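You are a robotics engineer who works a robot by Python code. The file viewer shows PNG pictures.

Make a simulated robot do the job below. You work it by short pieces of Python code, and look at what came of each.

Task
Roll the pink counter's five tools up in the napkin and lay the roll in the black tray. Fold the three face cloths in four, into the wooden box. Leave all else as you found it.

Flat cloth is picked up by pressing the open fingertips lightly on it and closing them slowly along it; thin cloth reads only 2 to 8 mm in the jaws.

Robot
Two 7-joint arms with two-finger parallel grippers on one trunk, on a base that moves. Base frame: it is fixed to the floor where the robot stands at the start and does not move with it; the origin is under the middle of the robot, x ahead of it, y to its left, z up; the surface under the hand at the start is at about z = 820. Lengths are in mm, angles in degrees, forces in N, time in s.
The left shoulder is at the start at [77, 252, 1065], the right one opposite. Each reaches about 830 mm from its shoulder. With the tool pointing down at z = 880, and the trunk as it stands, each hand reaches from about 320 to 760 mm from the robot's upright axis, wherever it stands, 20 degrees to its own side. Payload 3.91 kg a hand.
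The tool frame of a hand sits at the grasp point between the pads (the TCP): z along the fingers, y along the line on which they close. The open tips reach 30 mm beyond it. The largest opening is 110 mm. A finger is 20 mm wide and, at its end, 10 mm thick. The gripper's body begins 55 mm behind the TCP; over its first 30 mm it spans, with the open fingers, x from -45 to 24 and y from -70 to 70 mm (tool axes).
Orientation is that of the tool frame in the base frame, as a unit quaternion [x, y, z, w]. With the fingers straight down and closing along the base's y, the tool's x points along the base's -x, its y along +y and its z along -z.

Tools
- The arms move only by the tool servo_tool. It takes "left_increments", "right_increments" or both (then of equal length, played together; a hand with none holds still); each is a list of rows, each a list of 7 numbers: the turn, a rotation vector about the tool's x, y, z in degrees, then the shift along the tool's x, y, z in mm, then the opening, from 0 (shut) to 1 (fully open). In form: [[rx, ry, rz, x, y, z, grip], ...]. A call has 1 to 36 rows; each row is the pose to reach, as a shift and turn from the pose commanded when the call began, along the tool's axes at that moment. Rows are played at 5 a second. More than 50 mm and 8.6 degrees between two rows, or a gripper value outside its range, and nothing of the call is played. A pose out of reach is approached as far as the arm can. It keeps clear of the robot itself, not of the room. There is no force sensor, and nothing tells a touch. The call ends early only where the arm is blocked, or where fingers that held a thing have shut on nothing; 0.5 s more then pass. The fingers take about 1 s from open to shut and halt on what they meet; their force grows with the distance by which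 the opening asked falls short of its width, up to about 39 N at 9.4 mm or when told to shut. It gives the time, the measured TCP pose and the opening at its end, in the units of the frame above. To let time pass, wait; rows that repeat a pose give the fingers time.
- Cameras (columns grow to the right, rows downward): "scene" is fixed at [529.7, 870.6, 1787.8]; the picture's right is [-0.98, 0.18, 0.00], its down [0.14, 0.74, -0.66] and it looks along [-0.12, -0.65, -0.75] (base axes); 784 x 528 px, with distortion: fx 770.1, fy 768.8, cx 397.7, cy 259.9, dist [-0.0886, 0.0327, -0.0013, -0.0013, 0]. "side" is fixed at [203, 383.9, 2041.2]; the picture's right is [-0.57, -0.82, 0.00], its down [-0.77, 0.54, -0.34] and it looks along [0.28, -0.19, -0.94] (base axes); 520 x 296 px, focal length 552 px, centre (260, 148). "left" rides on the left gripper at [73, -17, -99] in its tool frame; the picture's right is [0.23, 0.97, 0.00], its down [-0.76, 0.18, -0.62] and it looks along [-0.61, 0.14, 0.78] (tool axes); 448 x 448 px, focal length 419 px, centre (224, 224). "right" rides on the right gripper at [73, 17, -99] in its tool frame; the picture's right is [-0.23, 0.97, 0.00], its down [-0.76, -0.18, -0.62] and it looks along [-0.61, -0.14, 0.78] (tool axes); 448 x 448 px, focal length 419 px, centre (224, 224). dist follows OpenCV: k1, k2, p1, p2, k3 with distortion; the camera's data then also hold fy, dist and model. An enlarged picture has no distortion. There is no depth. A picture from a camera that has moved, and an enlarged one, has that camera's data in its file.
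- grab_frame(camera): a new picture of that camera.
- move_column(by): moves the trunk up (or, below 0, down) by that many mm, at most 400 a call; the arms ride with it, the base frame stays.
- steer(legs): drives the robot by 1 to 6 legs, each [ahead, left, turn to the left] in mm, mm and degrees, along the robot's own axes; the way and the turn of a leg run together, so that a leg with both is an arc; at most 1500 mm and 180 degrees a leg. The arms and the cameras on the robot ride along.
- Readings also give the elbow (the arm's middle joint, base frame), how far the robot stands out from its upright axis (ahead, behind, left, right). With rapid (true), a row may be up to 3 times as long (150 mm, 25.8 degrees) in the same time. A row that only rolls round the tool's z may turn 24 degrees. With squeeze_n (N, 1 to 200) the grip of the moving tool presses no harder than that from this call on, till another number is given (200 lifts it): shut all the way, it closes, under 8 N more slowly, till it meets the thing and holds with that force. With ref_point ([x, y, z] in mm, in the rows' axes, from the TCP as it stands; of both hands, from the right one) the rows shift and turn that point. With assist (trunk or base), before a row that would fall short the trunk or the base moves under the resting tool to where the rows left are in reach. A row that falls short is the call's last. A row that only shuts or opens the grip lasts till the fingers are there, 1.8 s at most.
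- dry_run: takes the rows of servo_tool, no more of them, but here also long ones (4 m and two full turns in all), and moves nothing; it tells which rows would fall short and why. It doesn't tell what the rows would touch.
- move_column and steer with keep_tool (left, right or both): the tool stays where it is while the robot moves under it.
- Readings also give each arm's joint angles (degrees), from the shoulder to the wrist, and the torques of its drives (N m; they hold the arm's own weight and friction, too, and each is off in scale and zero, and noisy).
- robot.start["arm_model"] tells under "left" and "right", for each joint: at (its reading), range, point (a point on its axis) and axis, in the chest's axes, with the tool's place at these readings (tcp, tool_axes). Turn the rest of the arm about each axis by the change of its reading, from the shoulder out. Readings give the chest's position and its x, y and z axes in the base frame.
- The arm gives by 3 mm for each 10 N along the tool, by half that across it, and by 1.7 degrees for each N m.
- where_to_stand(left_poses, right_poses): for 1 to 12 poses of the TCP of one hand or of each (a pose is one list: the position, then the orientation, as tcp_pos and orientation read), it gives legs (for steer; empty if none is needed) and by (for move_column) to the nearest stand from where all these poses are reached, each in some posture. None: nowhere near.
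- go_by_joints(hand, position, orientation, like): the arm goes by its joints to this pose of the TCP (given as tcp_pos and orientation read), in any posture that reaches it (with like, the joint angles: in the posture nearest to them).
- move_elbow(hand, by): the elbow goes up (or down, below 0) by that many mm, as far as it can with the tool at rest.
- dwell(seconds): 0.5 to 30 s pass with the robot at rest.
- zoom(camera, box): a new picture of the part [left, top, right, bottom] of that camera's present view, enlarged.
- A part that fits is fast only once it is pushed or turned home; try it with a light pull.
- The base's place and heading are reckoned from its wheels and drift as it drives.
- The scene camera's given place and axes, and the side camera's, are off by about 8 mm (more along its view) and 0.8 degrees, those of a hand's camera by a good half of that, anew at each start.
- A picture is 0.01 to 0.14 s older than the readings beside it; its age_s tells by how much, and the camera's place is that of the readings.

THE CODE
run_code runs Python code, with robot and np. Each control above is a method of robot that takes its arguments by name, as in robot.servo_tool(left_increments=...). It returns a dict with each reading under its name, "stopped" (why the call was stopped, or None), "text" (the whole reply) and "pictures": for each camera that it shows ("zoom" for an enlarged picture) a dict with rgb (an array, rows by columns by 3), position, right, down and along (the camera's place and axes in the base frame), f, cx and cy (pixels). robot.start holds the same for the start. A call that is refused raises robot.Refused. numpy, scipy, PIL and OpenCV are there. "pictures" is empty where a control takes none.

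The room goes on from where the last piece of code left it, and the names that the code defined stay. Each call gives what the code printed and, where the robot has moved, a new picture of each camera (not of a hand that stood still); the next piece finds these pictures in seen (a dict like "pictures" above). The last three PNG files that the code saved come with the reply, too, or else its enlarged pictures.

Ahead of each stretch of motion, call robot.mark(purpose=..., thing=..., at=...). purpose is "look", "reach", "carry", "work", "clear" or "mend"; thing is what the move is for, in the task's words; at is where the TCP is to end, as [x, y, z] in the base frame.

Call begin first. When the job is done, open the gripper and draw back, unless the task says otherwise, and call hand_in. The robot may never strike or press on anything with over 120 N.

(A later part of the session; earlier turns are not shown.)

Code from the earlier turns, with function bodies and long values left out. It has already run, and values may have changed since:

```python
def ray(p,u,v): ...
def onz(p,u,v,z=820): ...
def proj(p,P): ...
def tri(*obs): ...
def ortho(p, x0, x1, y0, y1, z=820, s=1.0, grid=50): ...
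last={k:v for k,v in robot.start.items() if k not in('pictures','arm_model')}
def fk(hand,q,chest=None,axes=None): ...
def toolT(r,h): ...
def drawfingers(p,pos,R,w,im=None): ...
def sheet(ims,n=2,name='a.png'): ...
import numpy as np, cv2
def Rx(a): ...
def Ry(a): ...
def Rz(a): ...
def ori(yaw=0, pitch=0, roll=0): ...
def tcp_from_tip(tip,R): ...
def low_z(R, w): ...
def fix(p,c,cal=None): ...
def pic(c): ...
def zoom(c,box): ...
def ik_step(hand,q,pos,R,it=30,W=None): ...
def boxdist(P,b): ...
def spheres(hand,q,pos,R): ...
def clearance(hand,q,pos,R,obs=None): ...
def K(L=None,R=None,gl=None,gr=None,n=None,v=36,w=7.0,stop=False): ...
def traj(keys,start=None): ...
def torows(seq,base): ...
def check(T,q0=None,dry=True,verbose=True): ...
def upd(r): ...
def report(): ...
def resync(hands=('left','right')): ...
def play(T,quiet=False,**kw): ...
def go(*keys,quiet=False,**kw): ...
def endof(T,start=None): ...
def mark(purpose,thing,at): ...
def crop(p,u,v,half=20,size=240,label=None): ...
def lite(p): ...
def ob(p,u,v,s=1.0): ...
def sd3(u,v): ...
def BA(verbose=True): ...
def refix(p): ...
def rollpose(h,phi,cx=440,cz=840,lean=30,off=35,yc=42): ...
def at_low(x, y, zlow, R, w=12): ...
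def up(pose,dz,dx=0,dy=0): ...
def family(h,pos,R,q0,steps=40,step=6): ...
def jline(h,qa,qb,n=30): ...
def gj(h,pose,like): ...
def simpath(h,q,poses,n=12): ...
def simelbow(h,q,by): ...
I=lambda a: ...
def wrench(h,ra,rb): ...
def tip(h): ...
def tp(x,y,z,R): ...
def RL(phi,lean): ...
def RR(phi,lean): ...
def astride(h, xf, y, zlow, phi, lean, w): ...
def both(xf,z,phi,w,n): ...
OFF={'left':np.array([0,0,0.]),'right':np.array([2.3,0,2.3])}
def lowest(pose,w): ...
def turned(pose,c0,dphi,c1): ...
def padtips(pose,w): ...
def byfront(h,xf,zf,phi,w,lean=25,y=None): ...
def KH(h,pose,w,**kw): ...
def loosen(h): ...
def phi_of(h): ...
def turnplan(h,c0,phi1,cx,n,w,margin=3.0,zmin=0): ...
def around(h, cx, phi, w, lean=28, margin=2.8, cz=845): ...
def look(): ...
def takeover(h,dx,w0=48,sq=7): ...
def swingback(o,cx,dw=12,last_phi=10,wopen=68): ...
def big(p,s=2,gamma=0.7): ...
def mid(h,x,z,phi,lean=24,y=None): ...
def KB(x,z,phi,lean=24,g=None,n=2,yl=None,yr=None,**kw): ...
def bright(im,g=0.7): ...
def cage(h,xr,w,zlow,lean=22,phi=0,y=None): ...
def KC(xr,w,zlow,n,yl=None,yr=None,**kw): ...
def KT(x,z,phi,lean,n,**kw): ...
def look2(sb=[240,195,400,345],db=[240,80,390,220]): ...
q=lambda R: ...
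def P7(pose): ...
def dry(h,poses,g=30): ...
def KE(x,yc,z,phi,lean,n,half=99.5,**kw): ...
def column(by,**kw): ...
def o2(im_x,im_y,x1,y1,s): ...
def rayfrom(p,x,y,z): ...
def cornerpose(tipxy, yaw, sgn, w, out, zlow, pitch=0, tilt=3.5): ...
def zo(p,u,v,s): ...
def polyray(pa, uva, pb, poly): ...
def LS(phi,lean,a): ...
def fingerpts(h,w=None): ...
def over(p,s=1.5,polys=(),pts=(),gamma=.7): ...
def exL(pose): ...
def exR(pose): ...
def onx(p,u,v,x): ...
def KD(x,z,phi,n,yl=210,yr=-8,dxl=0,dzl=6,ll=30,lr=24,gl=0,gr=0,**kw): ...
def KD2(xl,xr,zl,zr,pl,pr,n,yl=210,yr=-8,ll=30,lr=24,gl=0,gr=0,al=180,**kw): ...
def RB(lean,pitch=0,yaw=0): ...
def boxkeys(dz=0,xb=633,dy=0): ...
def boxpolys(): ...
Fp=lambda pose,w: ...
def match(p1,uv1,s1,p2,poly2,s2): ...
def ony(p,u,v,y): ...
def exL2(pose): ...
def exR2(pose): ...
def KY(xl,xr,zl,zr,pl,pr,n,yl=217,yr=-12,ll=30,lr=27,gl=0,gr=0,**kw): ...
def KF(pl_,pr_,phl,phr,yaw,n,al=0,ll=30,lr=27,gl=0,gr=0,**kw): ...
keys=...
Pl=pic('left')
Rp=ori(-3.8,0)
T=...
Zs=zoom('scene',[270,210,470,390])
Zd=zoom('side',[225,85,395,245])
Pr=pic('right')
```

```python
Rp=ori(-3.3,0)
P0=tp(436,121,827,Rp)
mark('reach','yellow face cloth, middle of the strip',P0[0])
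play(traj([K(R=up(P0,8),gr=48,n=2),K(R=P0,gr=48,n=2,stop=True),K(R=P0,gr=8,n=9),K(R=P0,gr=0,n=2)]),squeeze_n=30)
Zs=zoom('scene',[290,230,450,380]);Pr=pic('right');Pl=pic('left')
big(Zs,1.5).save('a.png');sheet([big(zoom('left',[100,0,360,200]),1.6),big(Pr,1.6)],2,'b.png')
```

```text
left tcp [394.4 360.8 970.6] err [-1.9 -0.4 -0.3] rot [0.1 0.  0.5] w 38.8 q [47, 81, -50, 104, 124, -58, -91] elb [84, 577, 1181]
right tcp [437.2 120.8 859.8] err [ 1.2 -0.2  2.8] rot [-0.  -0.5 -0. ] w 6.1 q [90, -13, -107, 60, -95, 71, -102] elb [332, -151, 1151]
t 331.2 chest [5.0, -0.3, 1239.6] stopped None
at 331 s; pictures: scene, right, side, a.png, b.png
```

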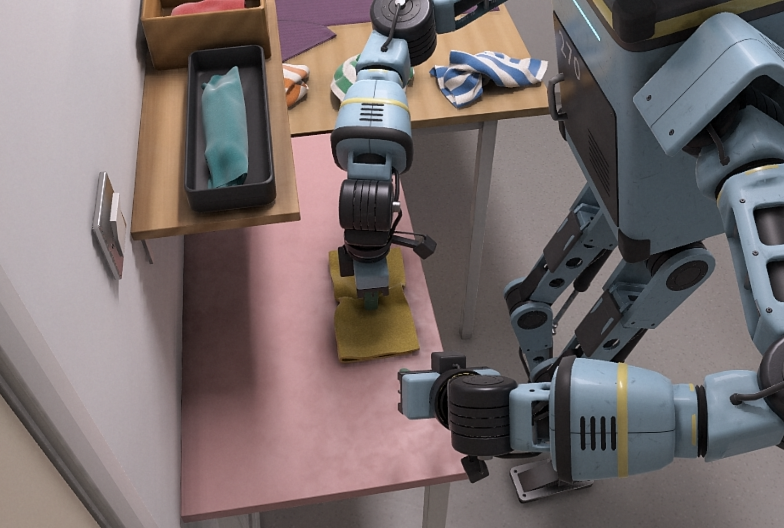

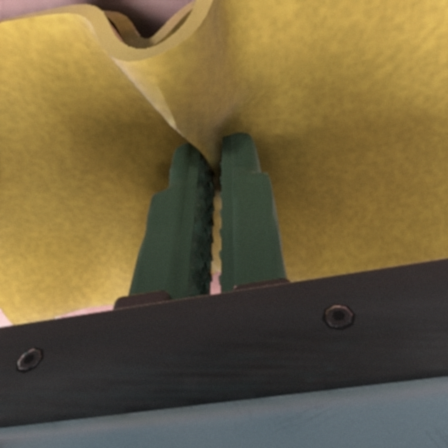

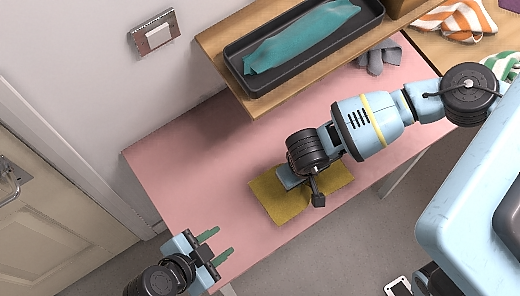

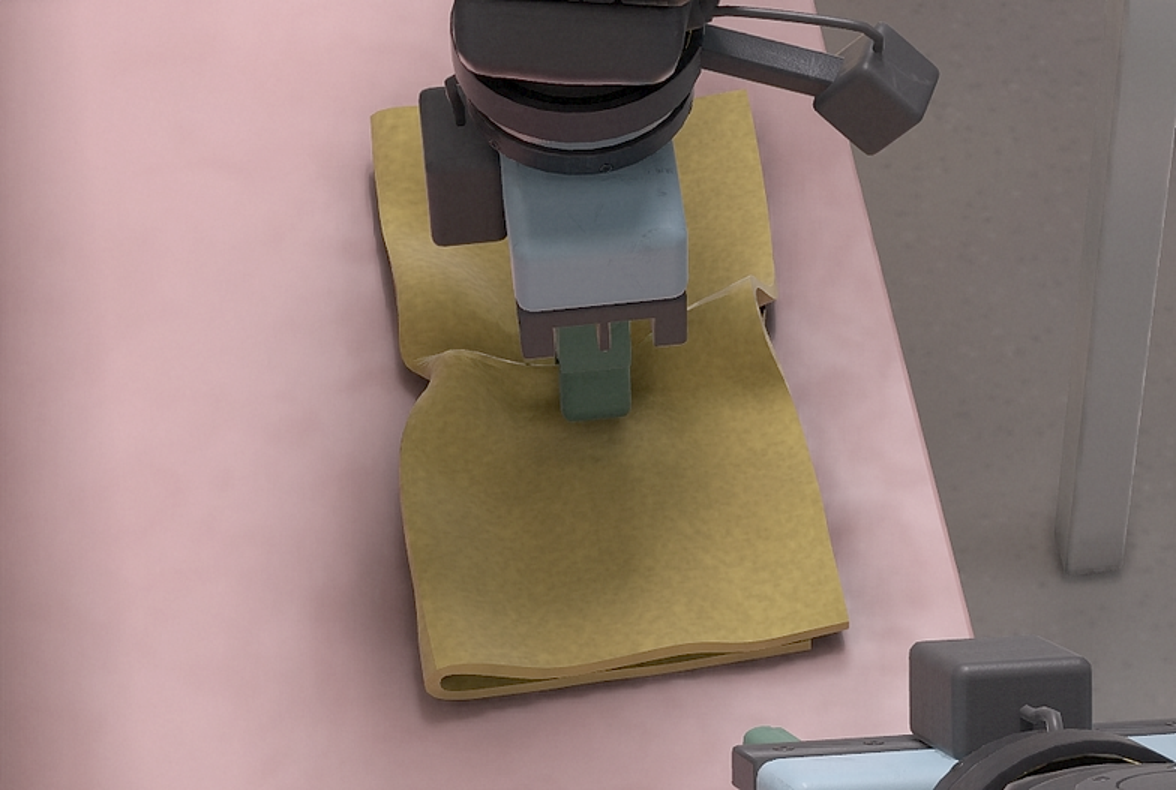

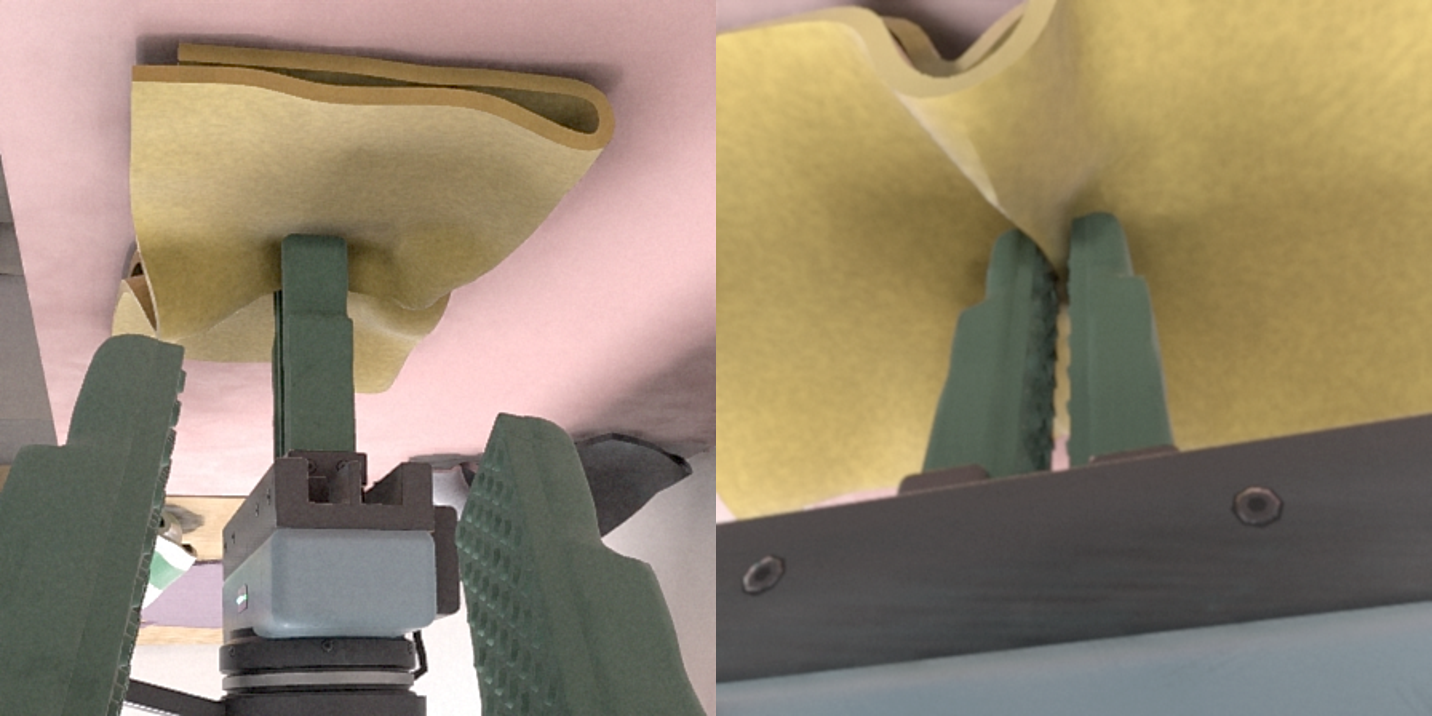

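```python
P1=tp(432,100,1010,ori(-1,0))
mark('work','yellow face cloth, second fold',P1[0])
play(traj([K(R=up(P0,40),gr=0,n=3),K(R=P1,gr=0,n=6)]))
Zs=zoom('scene',[290,180,470,350]);Zd=zoom('side',[240,85,410,245]);Pr=pic('right');Pl=pic('left')
big(Zs,1.5).save('a.png');big(Zd,2).save('b.png');sheet([big(Pl,1.4),big(Pr,1.4)],2,'c.png')
```

```text
left tcp [394.9 360.9 970.8] err [-1.4 -0.3 -0.1] rot [0.1 0.  0.5] w 38.8 q [47, 81, -50, 104, 124, -58, -91] elb [84, 577, 1181]
right tcp [ 432.5   99.5 1038.5] err [ 0.5 -0.5 -1.5] rot [-0.  -0.3 -0. ] w 4.1 q [108, -4, -97, 77, -84, 84, -98] elb [354, -198, 1257]
t 333.7 chest [5.7, -0.1, 1239.4] stopped None
at 334 s; pictures: scene, right, side, a.png, b.png, c.png
```

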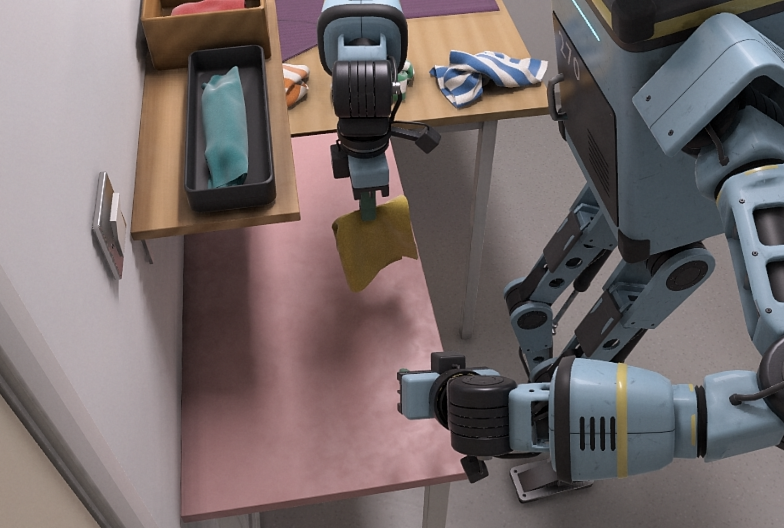

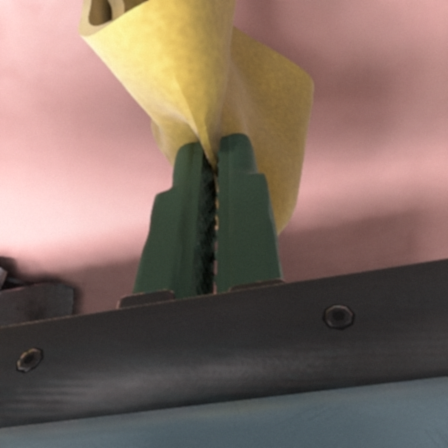

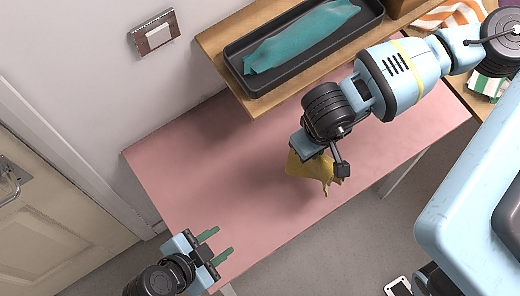

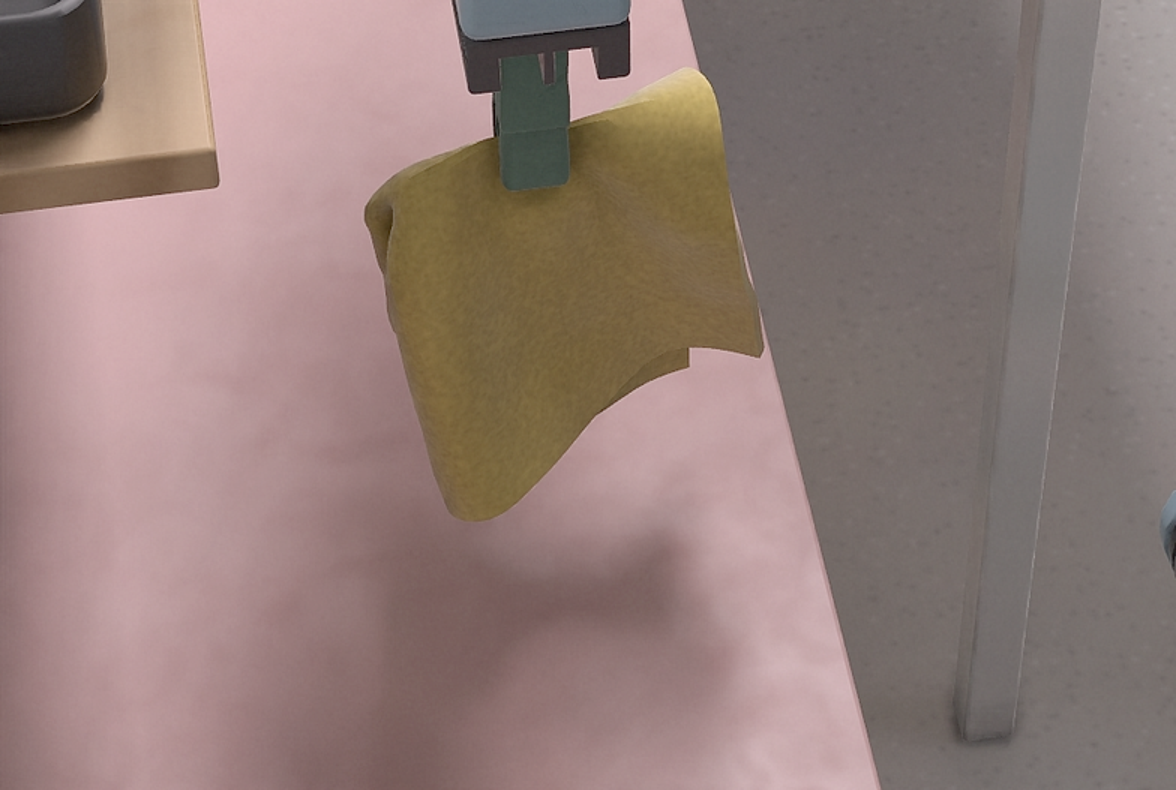

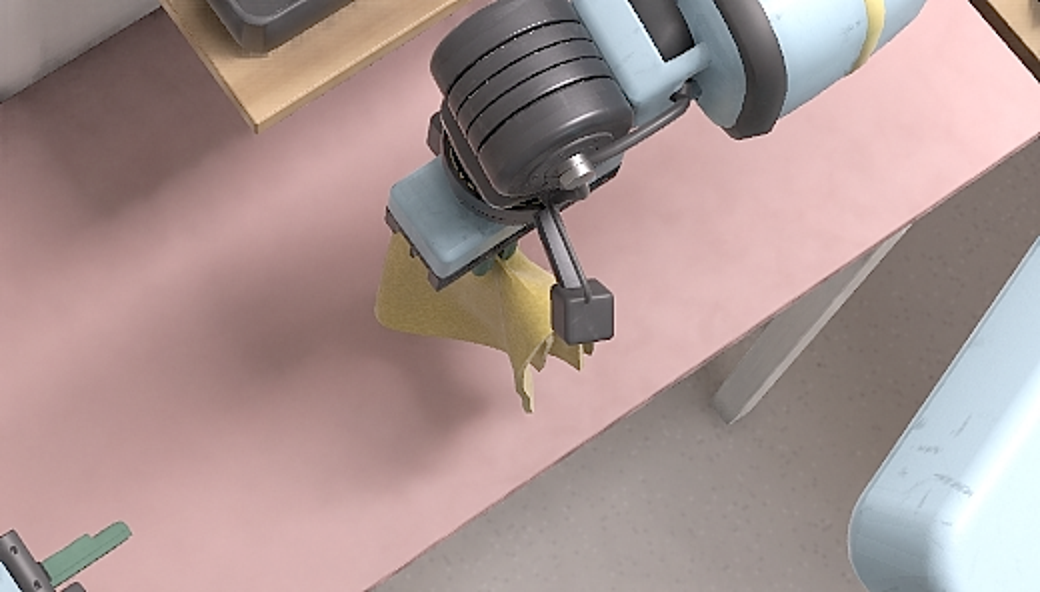

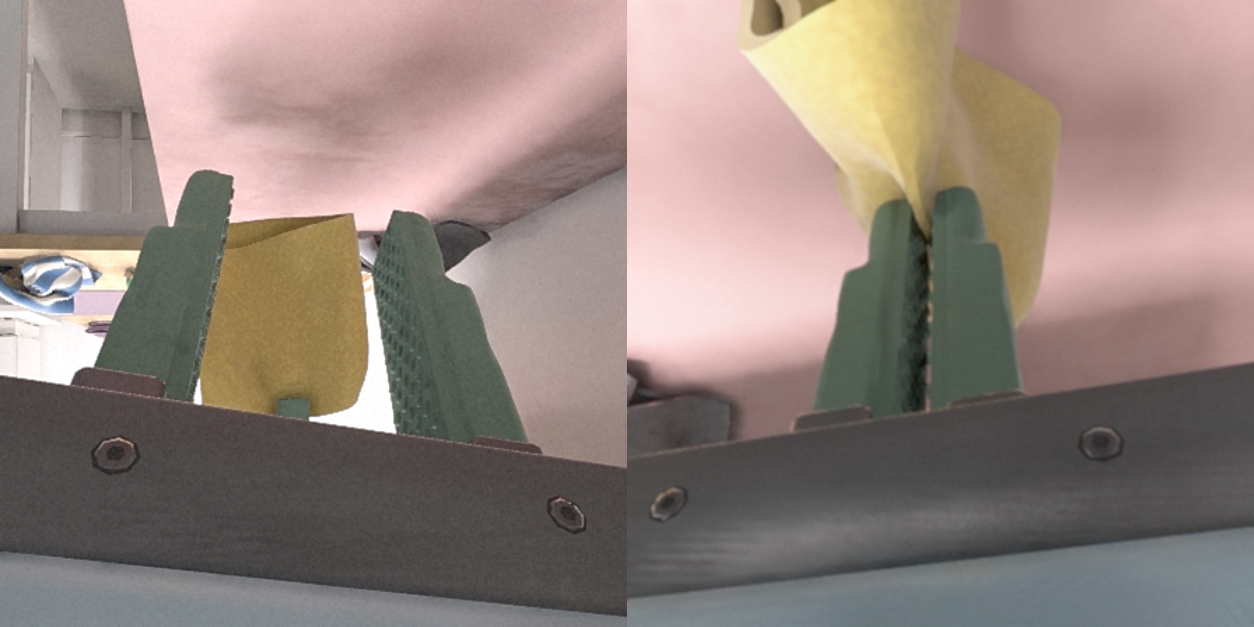

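```python
Zs=zoom('scene',[320,185,440,305]);Zd=zoom('side',[275,135,355,205]);Zl=zoom('left',[120,130,290,320]);Zr=zoom('right',[50,0,330,240])
big(Zs,1.5).save('a.png');big(Zd,2.5).save('b.png');sheet([big(Zl,1.7),big(Zr,1.7)],2,'c.png')
print(last['right_gripper_width'])
```

```text
4.1
at 335 s; pictures: a.png, b.png, c.png
```

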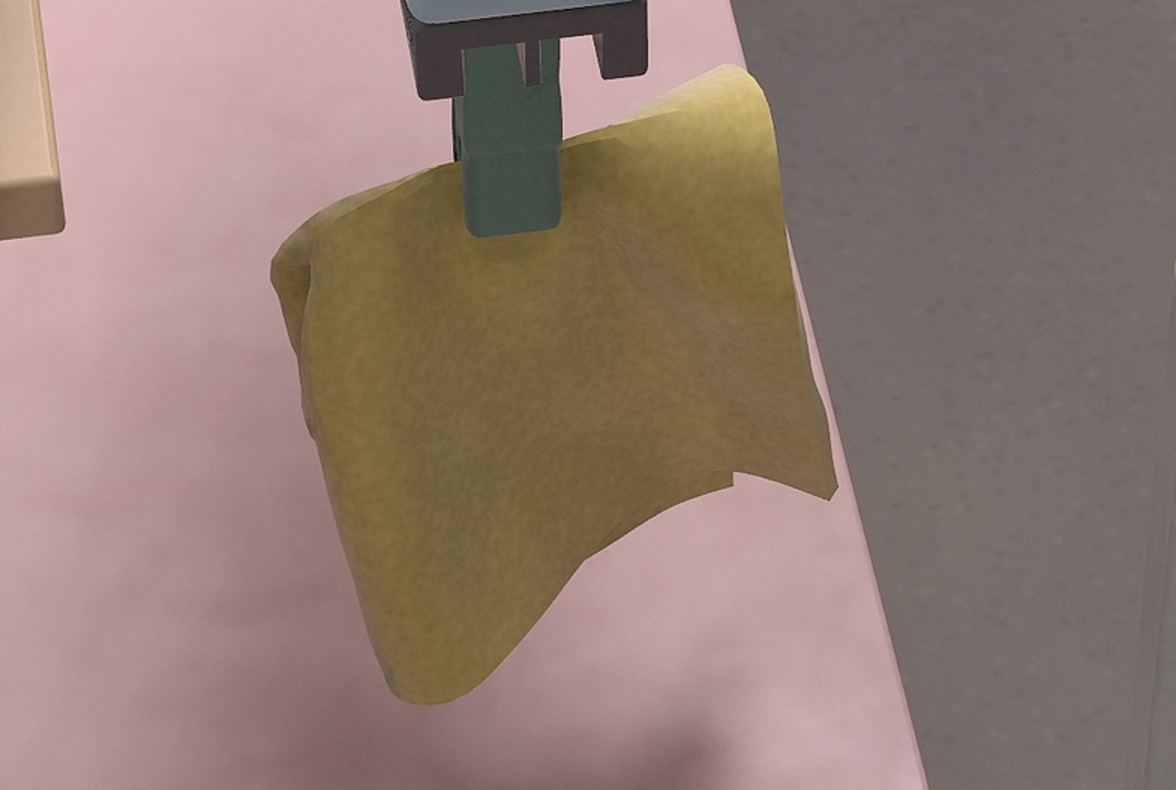

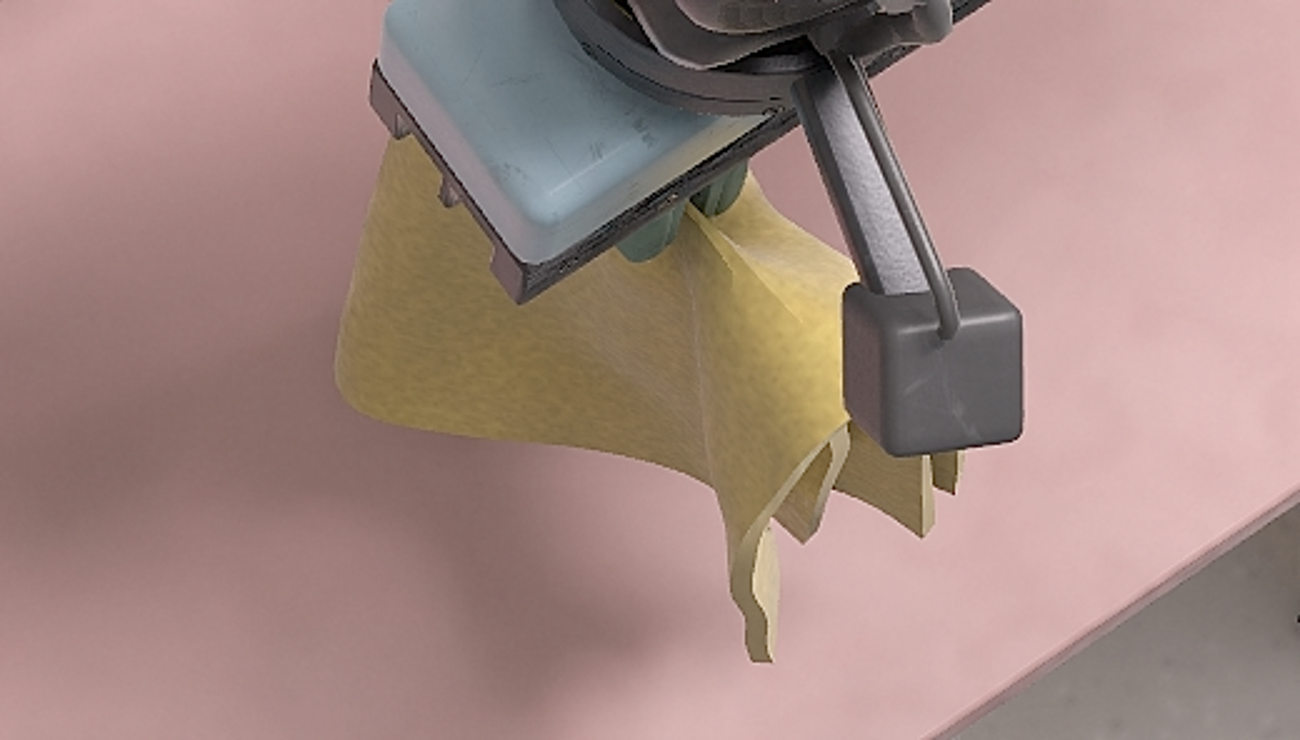

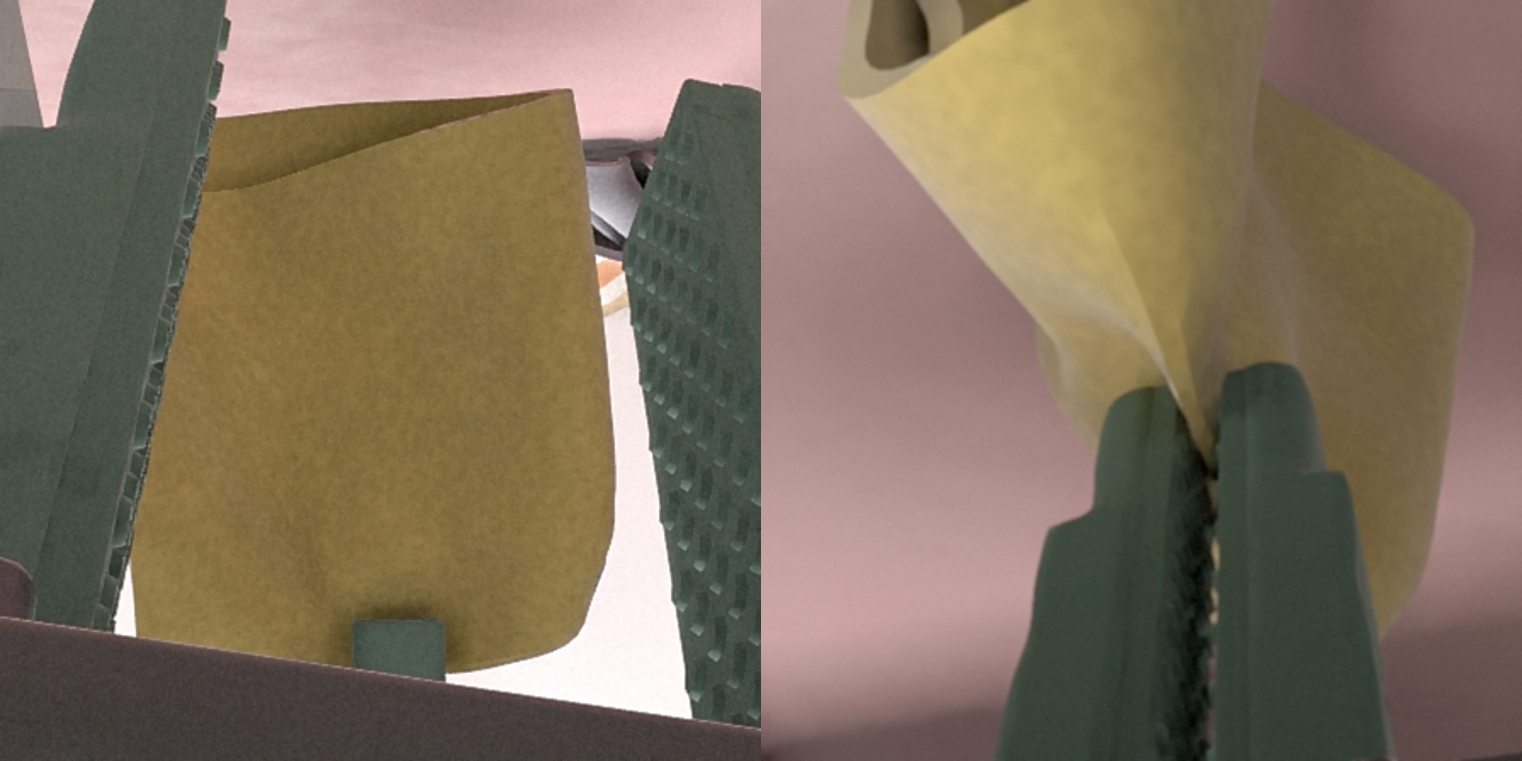

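```python
a=[K(R=tp(432,25,1172,RB(0,9)),gr=0,n=6),K(R=tp(478,-60,1294,RB(0,16)),gr=0,n=5),K(R=tp(580,-112,1304,RB(4,16)),gr=0,n=4),
   K(R=tp(625,-160,1276,RB(8,14,-2)),gr=0,n=3),K(R=tp(629,-205,1238,RB(15,11,-3)),gr=0,n=3)]
T=traj(a); check(T)
mark('carry','yellow face cloth',T['right'][-1][0]); play(T)
Zs=zoom('scene',[120,0,320,130]);Pr=pic('right')
over(Zs,1.3,boxpolys()).save('a.png');over(Pr,2,boxpolys()).save('c.png')
```

```text
right 21 rows; ikerr 0.0 q [121, 26, -83, 52, -79, 95, -145] elbow [322, -369, 1334] {'shelf': (49, 'body', 0)}
dry: every row is in reach
left tcp [394.8 360.9 970.7] err [-1.5 -0.3 -0.2] rot [0.1 0.  0.5] w 38.8 q [47, 80, -50, 104, 124, -58, -91] elb [83, 576, 1181]
right tcp [ 623.7 -212.8 1265.1] err [ 0.4 -0.5 -1.4] rot [ 0.  -0.2  0.1] w 4.1 q [120, 26, -81, 53, -81, 95, -145] elb [323, -369, 1329]
t 339.9 chest [5.2, 0.2, 1240.4] stopped None
at 340 s; pictures: scene, right, side, a.png, c.png
```

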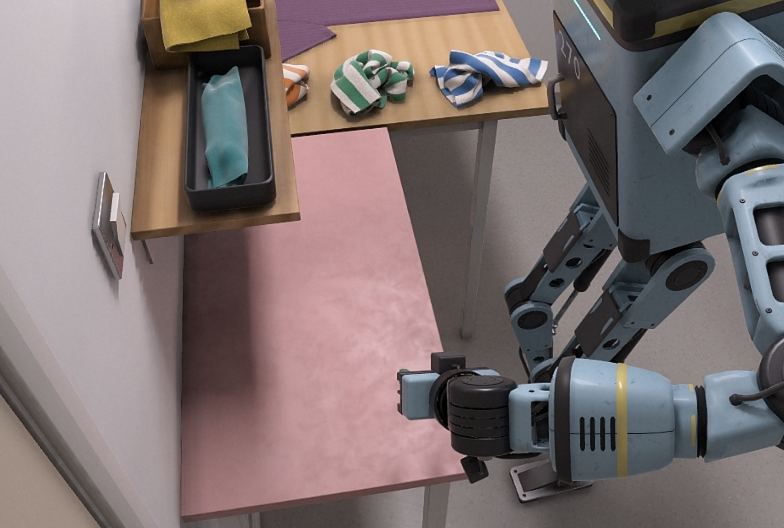

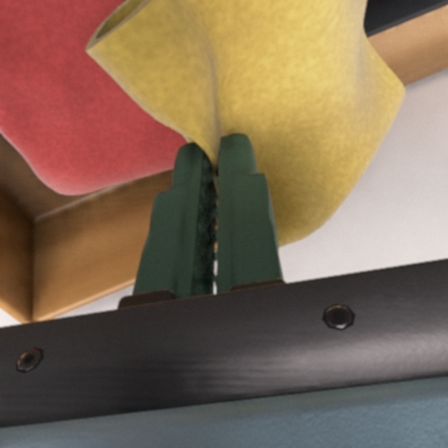

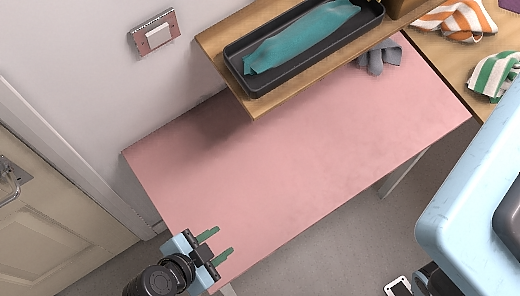

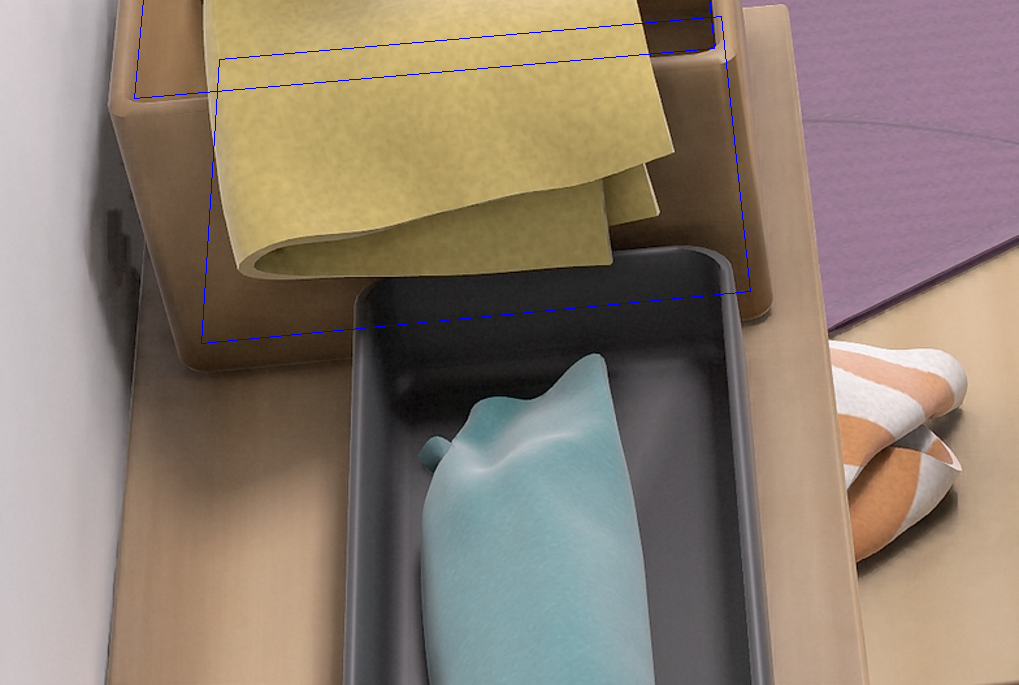

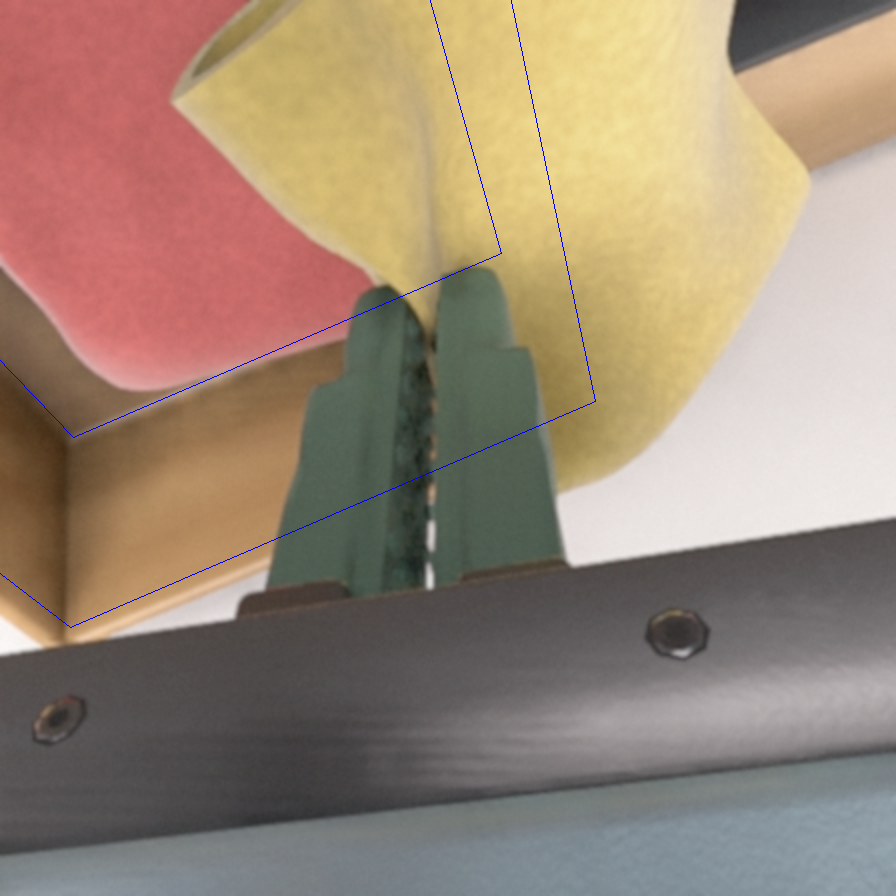

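```python
b=[K(R=tp(631,-238,1195,RB(18,8,-3)),gr=0,n=3),K(R=tp(633,-266,1168,RB(16,7,-3)),gr=0,n=3),K(R=tp(634,-297,1158,RB(10,7,-3)),gr=0,n=4)]
T=traj(b); check(T)
mark('carry','yellow face cloth',T['right'][-1][0]); play(T)
Zs=zoom('scene',[120,0,320,130]);Pr=pic('right')
over(Zs,1.3,boxpolys()).save('a.png');over(Pr,2,boxpolys()).save('c.png')
```

```text
right 10 rows; ikerr 0.2 q [114, 32, -84, 51, -84, 95, -156] elbow [317, -403, 1294] {'box': (35, 'body', 5)}
dry: every row is in reach
left tcp [394.9 361.1 970.5] err [-1.4 -0.1 -0.4] rot [0.1 0.  0.5] w 38.8 q [47, 80, -50, 104, 124, -58, -91] elb [84, 576, 1181]
right tcp [ 630.5 -301.8 1186.2] err [ 0.2  0.2 -1.2] rot [ 0.1 -0.2  0. ] w 4.1 q [114, 32, -83, 51, -84, 95, -156] elb [317, -404, 1293]
t 342.4 chest [5.3, 0.5, 1240.4] stopped None
at 343 s; pictures: scene, right, side, a.png, c.png
```

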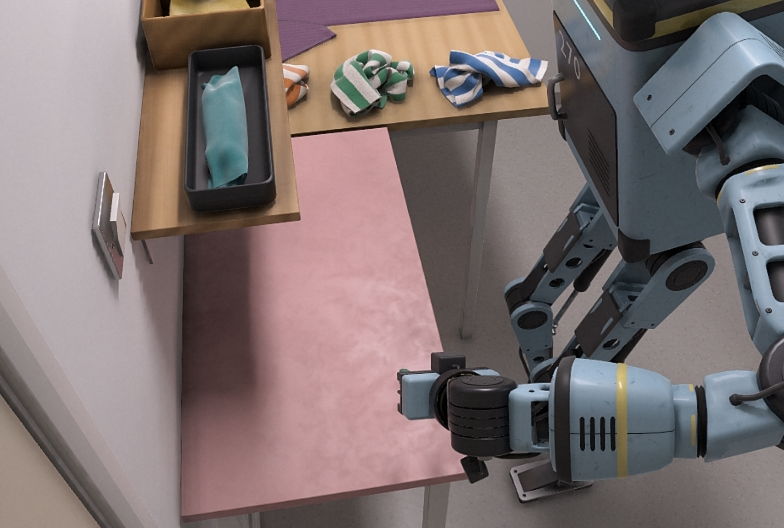

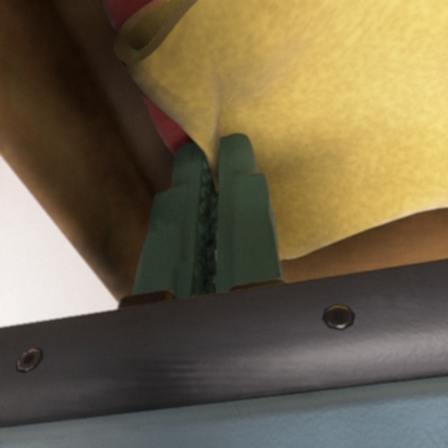

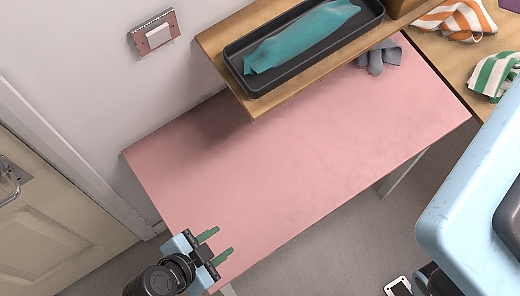

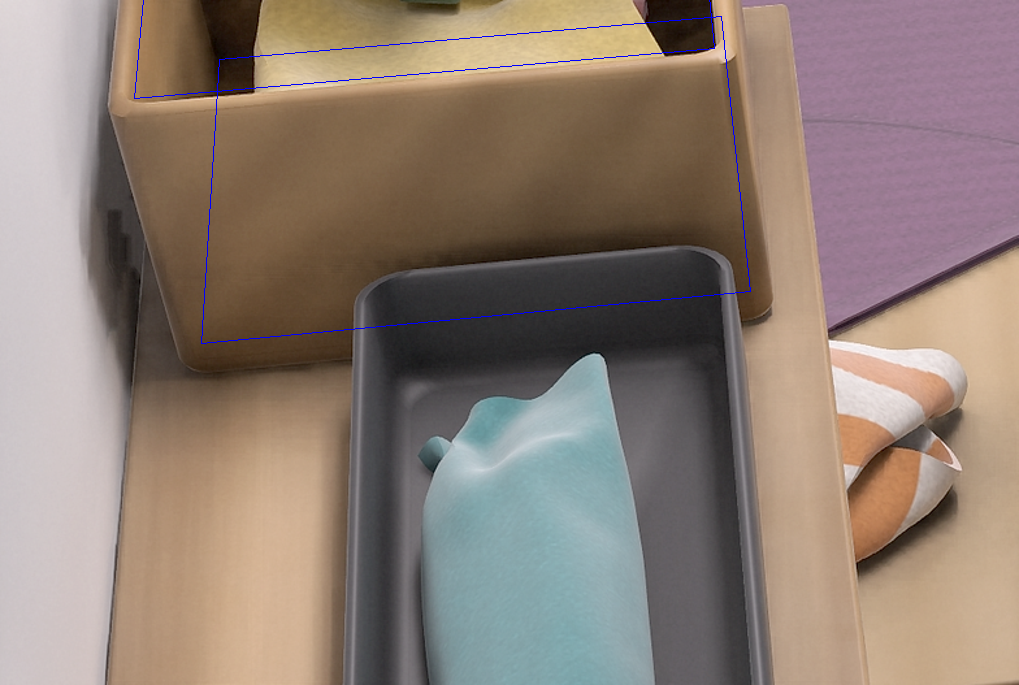

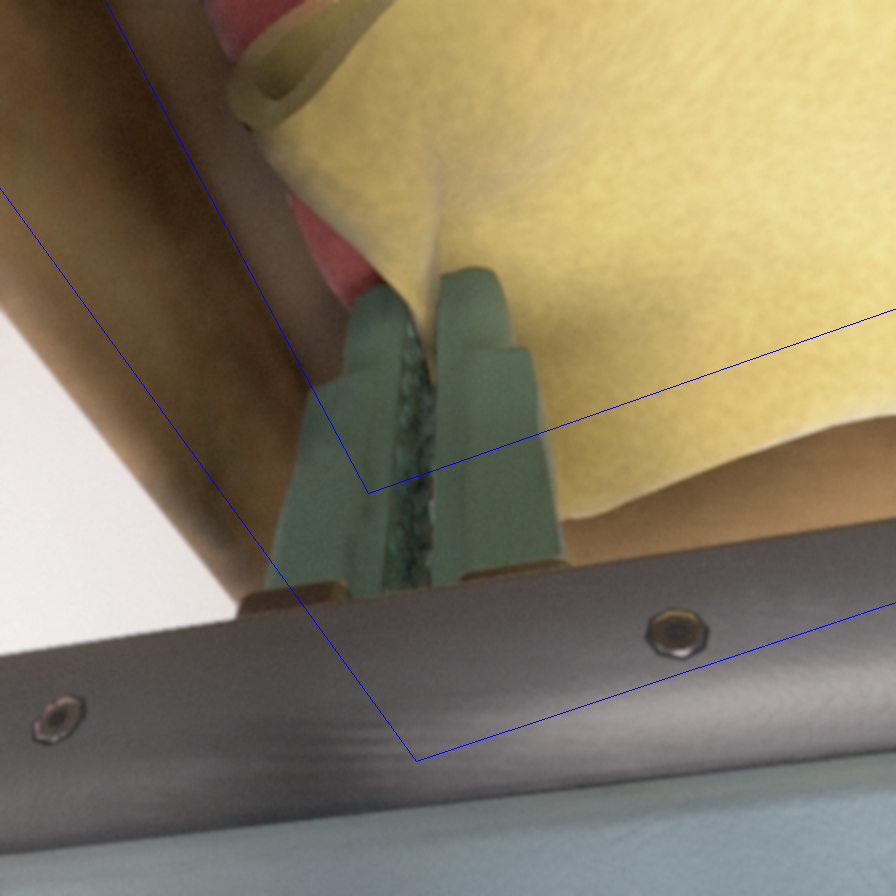

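```python
loosen('right')
keys=[K(R=tp(634,-295,1158,RB(9,7,-3)),gr=18,n=2),K(R=tp(633,-296,1190,RB(5,5,-3)),gr=20,n=3),K(R=tp(615,-275,1228,RB(2,2,-4)),gr=35,n=3),K(R=tp(568,-250,1240,RB(0,-4,-6)),gr=70,n=3)]
T=traj(keys); check(T)
mark('clear','yellow face cloth',T['right'][-1][0]); play(T)
Zs=zoom('scene',[120,0,320,130]);Pr=pic('right')
over(Pr,2,boxpolys()).save('c.png')
ortho(zoom('right',[20,0,448,340]),530,740,-350,-150,1146,4,grid=25).save('a.png'); big(Zs,1).save('b.png')
```

```text
right 11 rows; ikerr 0.1 q [127, 25, -94, 52, -74, 111, -145] elbow [314, -365, 1360] {'box': (44, 'body', 1)}
dry: every row is in reach
left tcp [395.1 360.8 970.1] err [-1.2 -0.4 -0.8] rot [0.1 0.  0.5] w 38.8 q [47, 80, -50, 104, 124, -58, -91] elb [84, 576, 1181]
right tcp [ 570.2 -250.5 1268.6] err [ 0.1 -0.3 -1.3] rot [-0.1 -0.1 -0.2] w 70.0 q [126, 25, -93, 52, -75, 111, -144] elb [314, -365, 1358]
t 345.5 chest [5.3, 0.2, 1240.3] stopped None
at 345 s; pictures: scene, right, side, c.png, a.png, b.png
```

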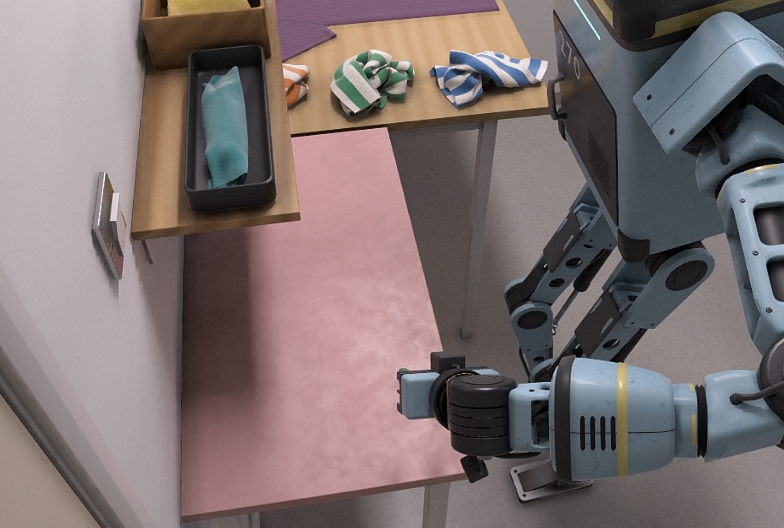

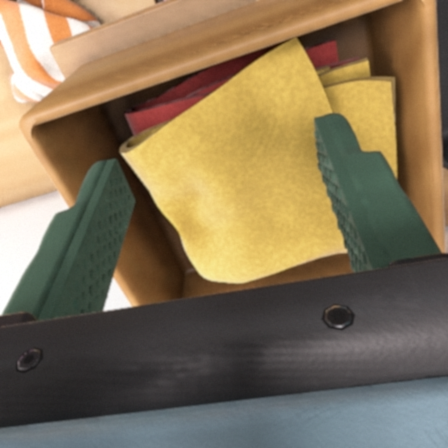

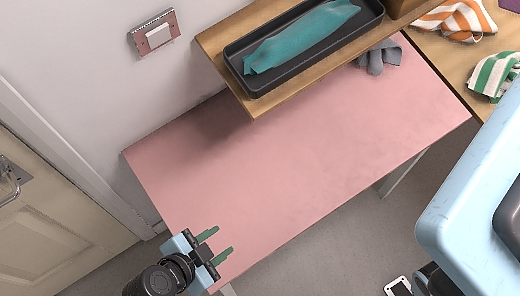

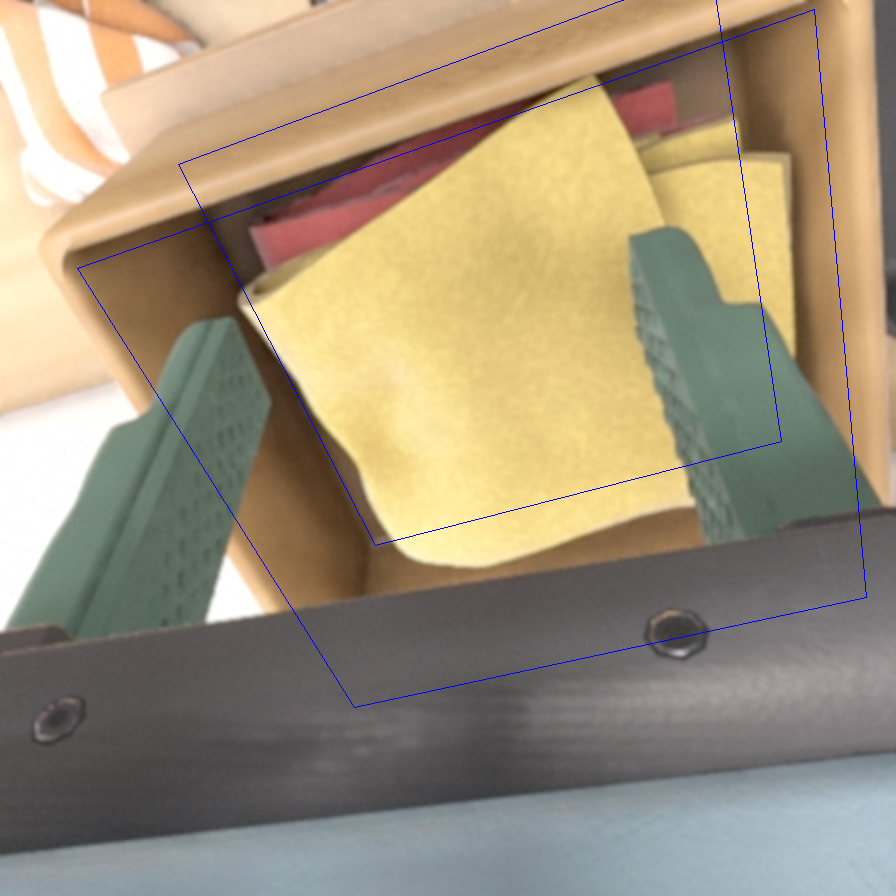

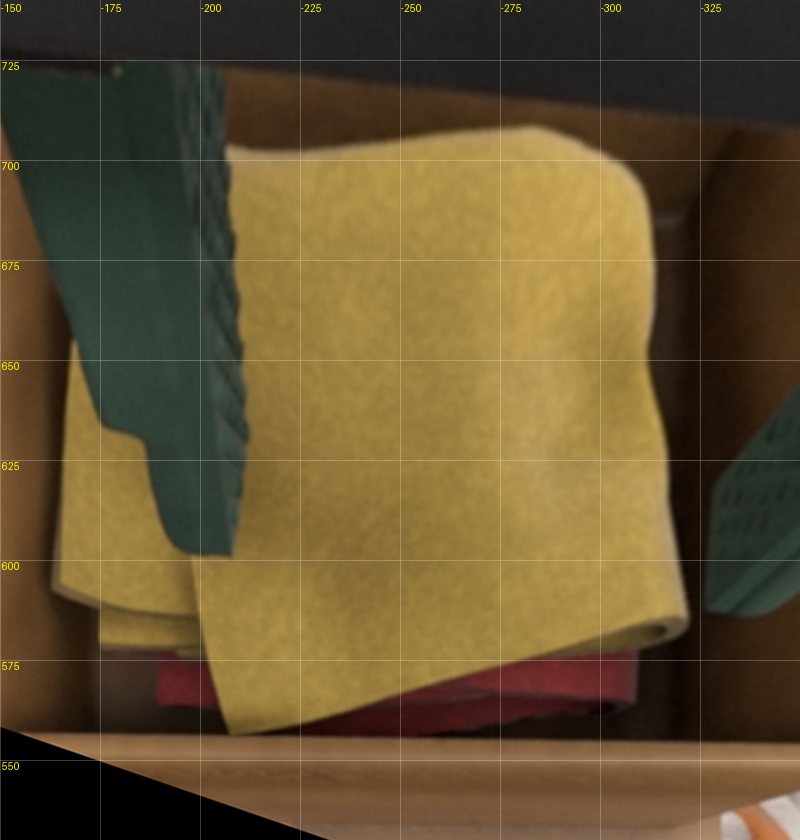

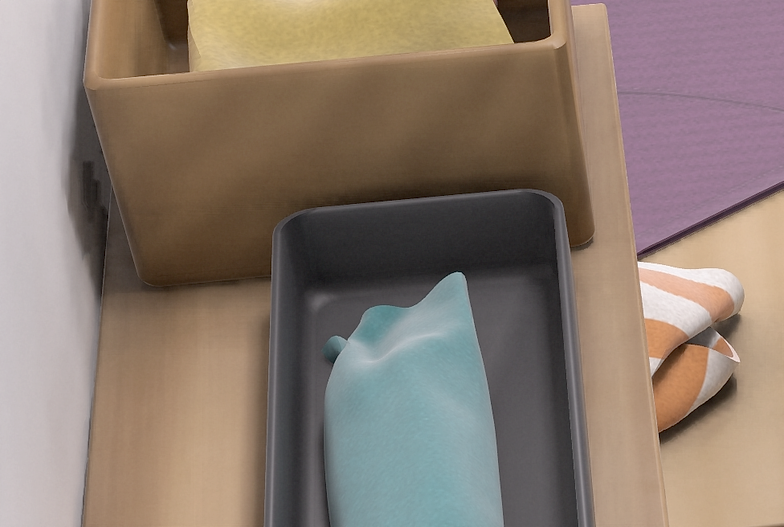

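```python
Rq=RB(2,4,-2)
Pq=tp(636,-294,1147,Rq)
keys=[K(R=tp(620,-283,1225,RB(1,2,-3)),gr=42,n=3),K(R=up(Pq,34),gr=36,n=3)]
T=traj(keys); check(T)
mark('mend','yellow face cloth, take out to fold again',Pq[0]); play(T)
Pr=pic('right'); over(Pr,2,boxpolys()+Fp(Pq,36)).save('c.png')
ortho(Pr,530,740,-350,-150,1155,4,grid=25).save('a.png')
```

```text
right 6 rows; ikerr 0.2 q [120, 24, -94, 41, -81, 99, -160] elbow [327, -362, 1326] {'wall': (58, 'body', 5)}
dry: every row is in reach
left tcp [395.3 360.9 970.7] err [-1.  -0.3 -0.2] rot [0.1 0.  0.5] w 38.8 q [47, 80, -50, 104, 124, -58, -91] elb [84, 576, 1181]
right tcp [ 634.1 -295.1 1209.3] err [ 0.2 -0.1 -1.6] rot [0.  0.1 0. ] w 36.0 q [120, 24, -94, 41, -82, 99, -160] elb [328, -362, 1324]
t 347.0 chest [5.5, 0.1, 1240.2] stopped None
at 347 s; pictures: scene, right, side, c.png, a.png
```

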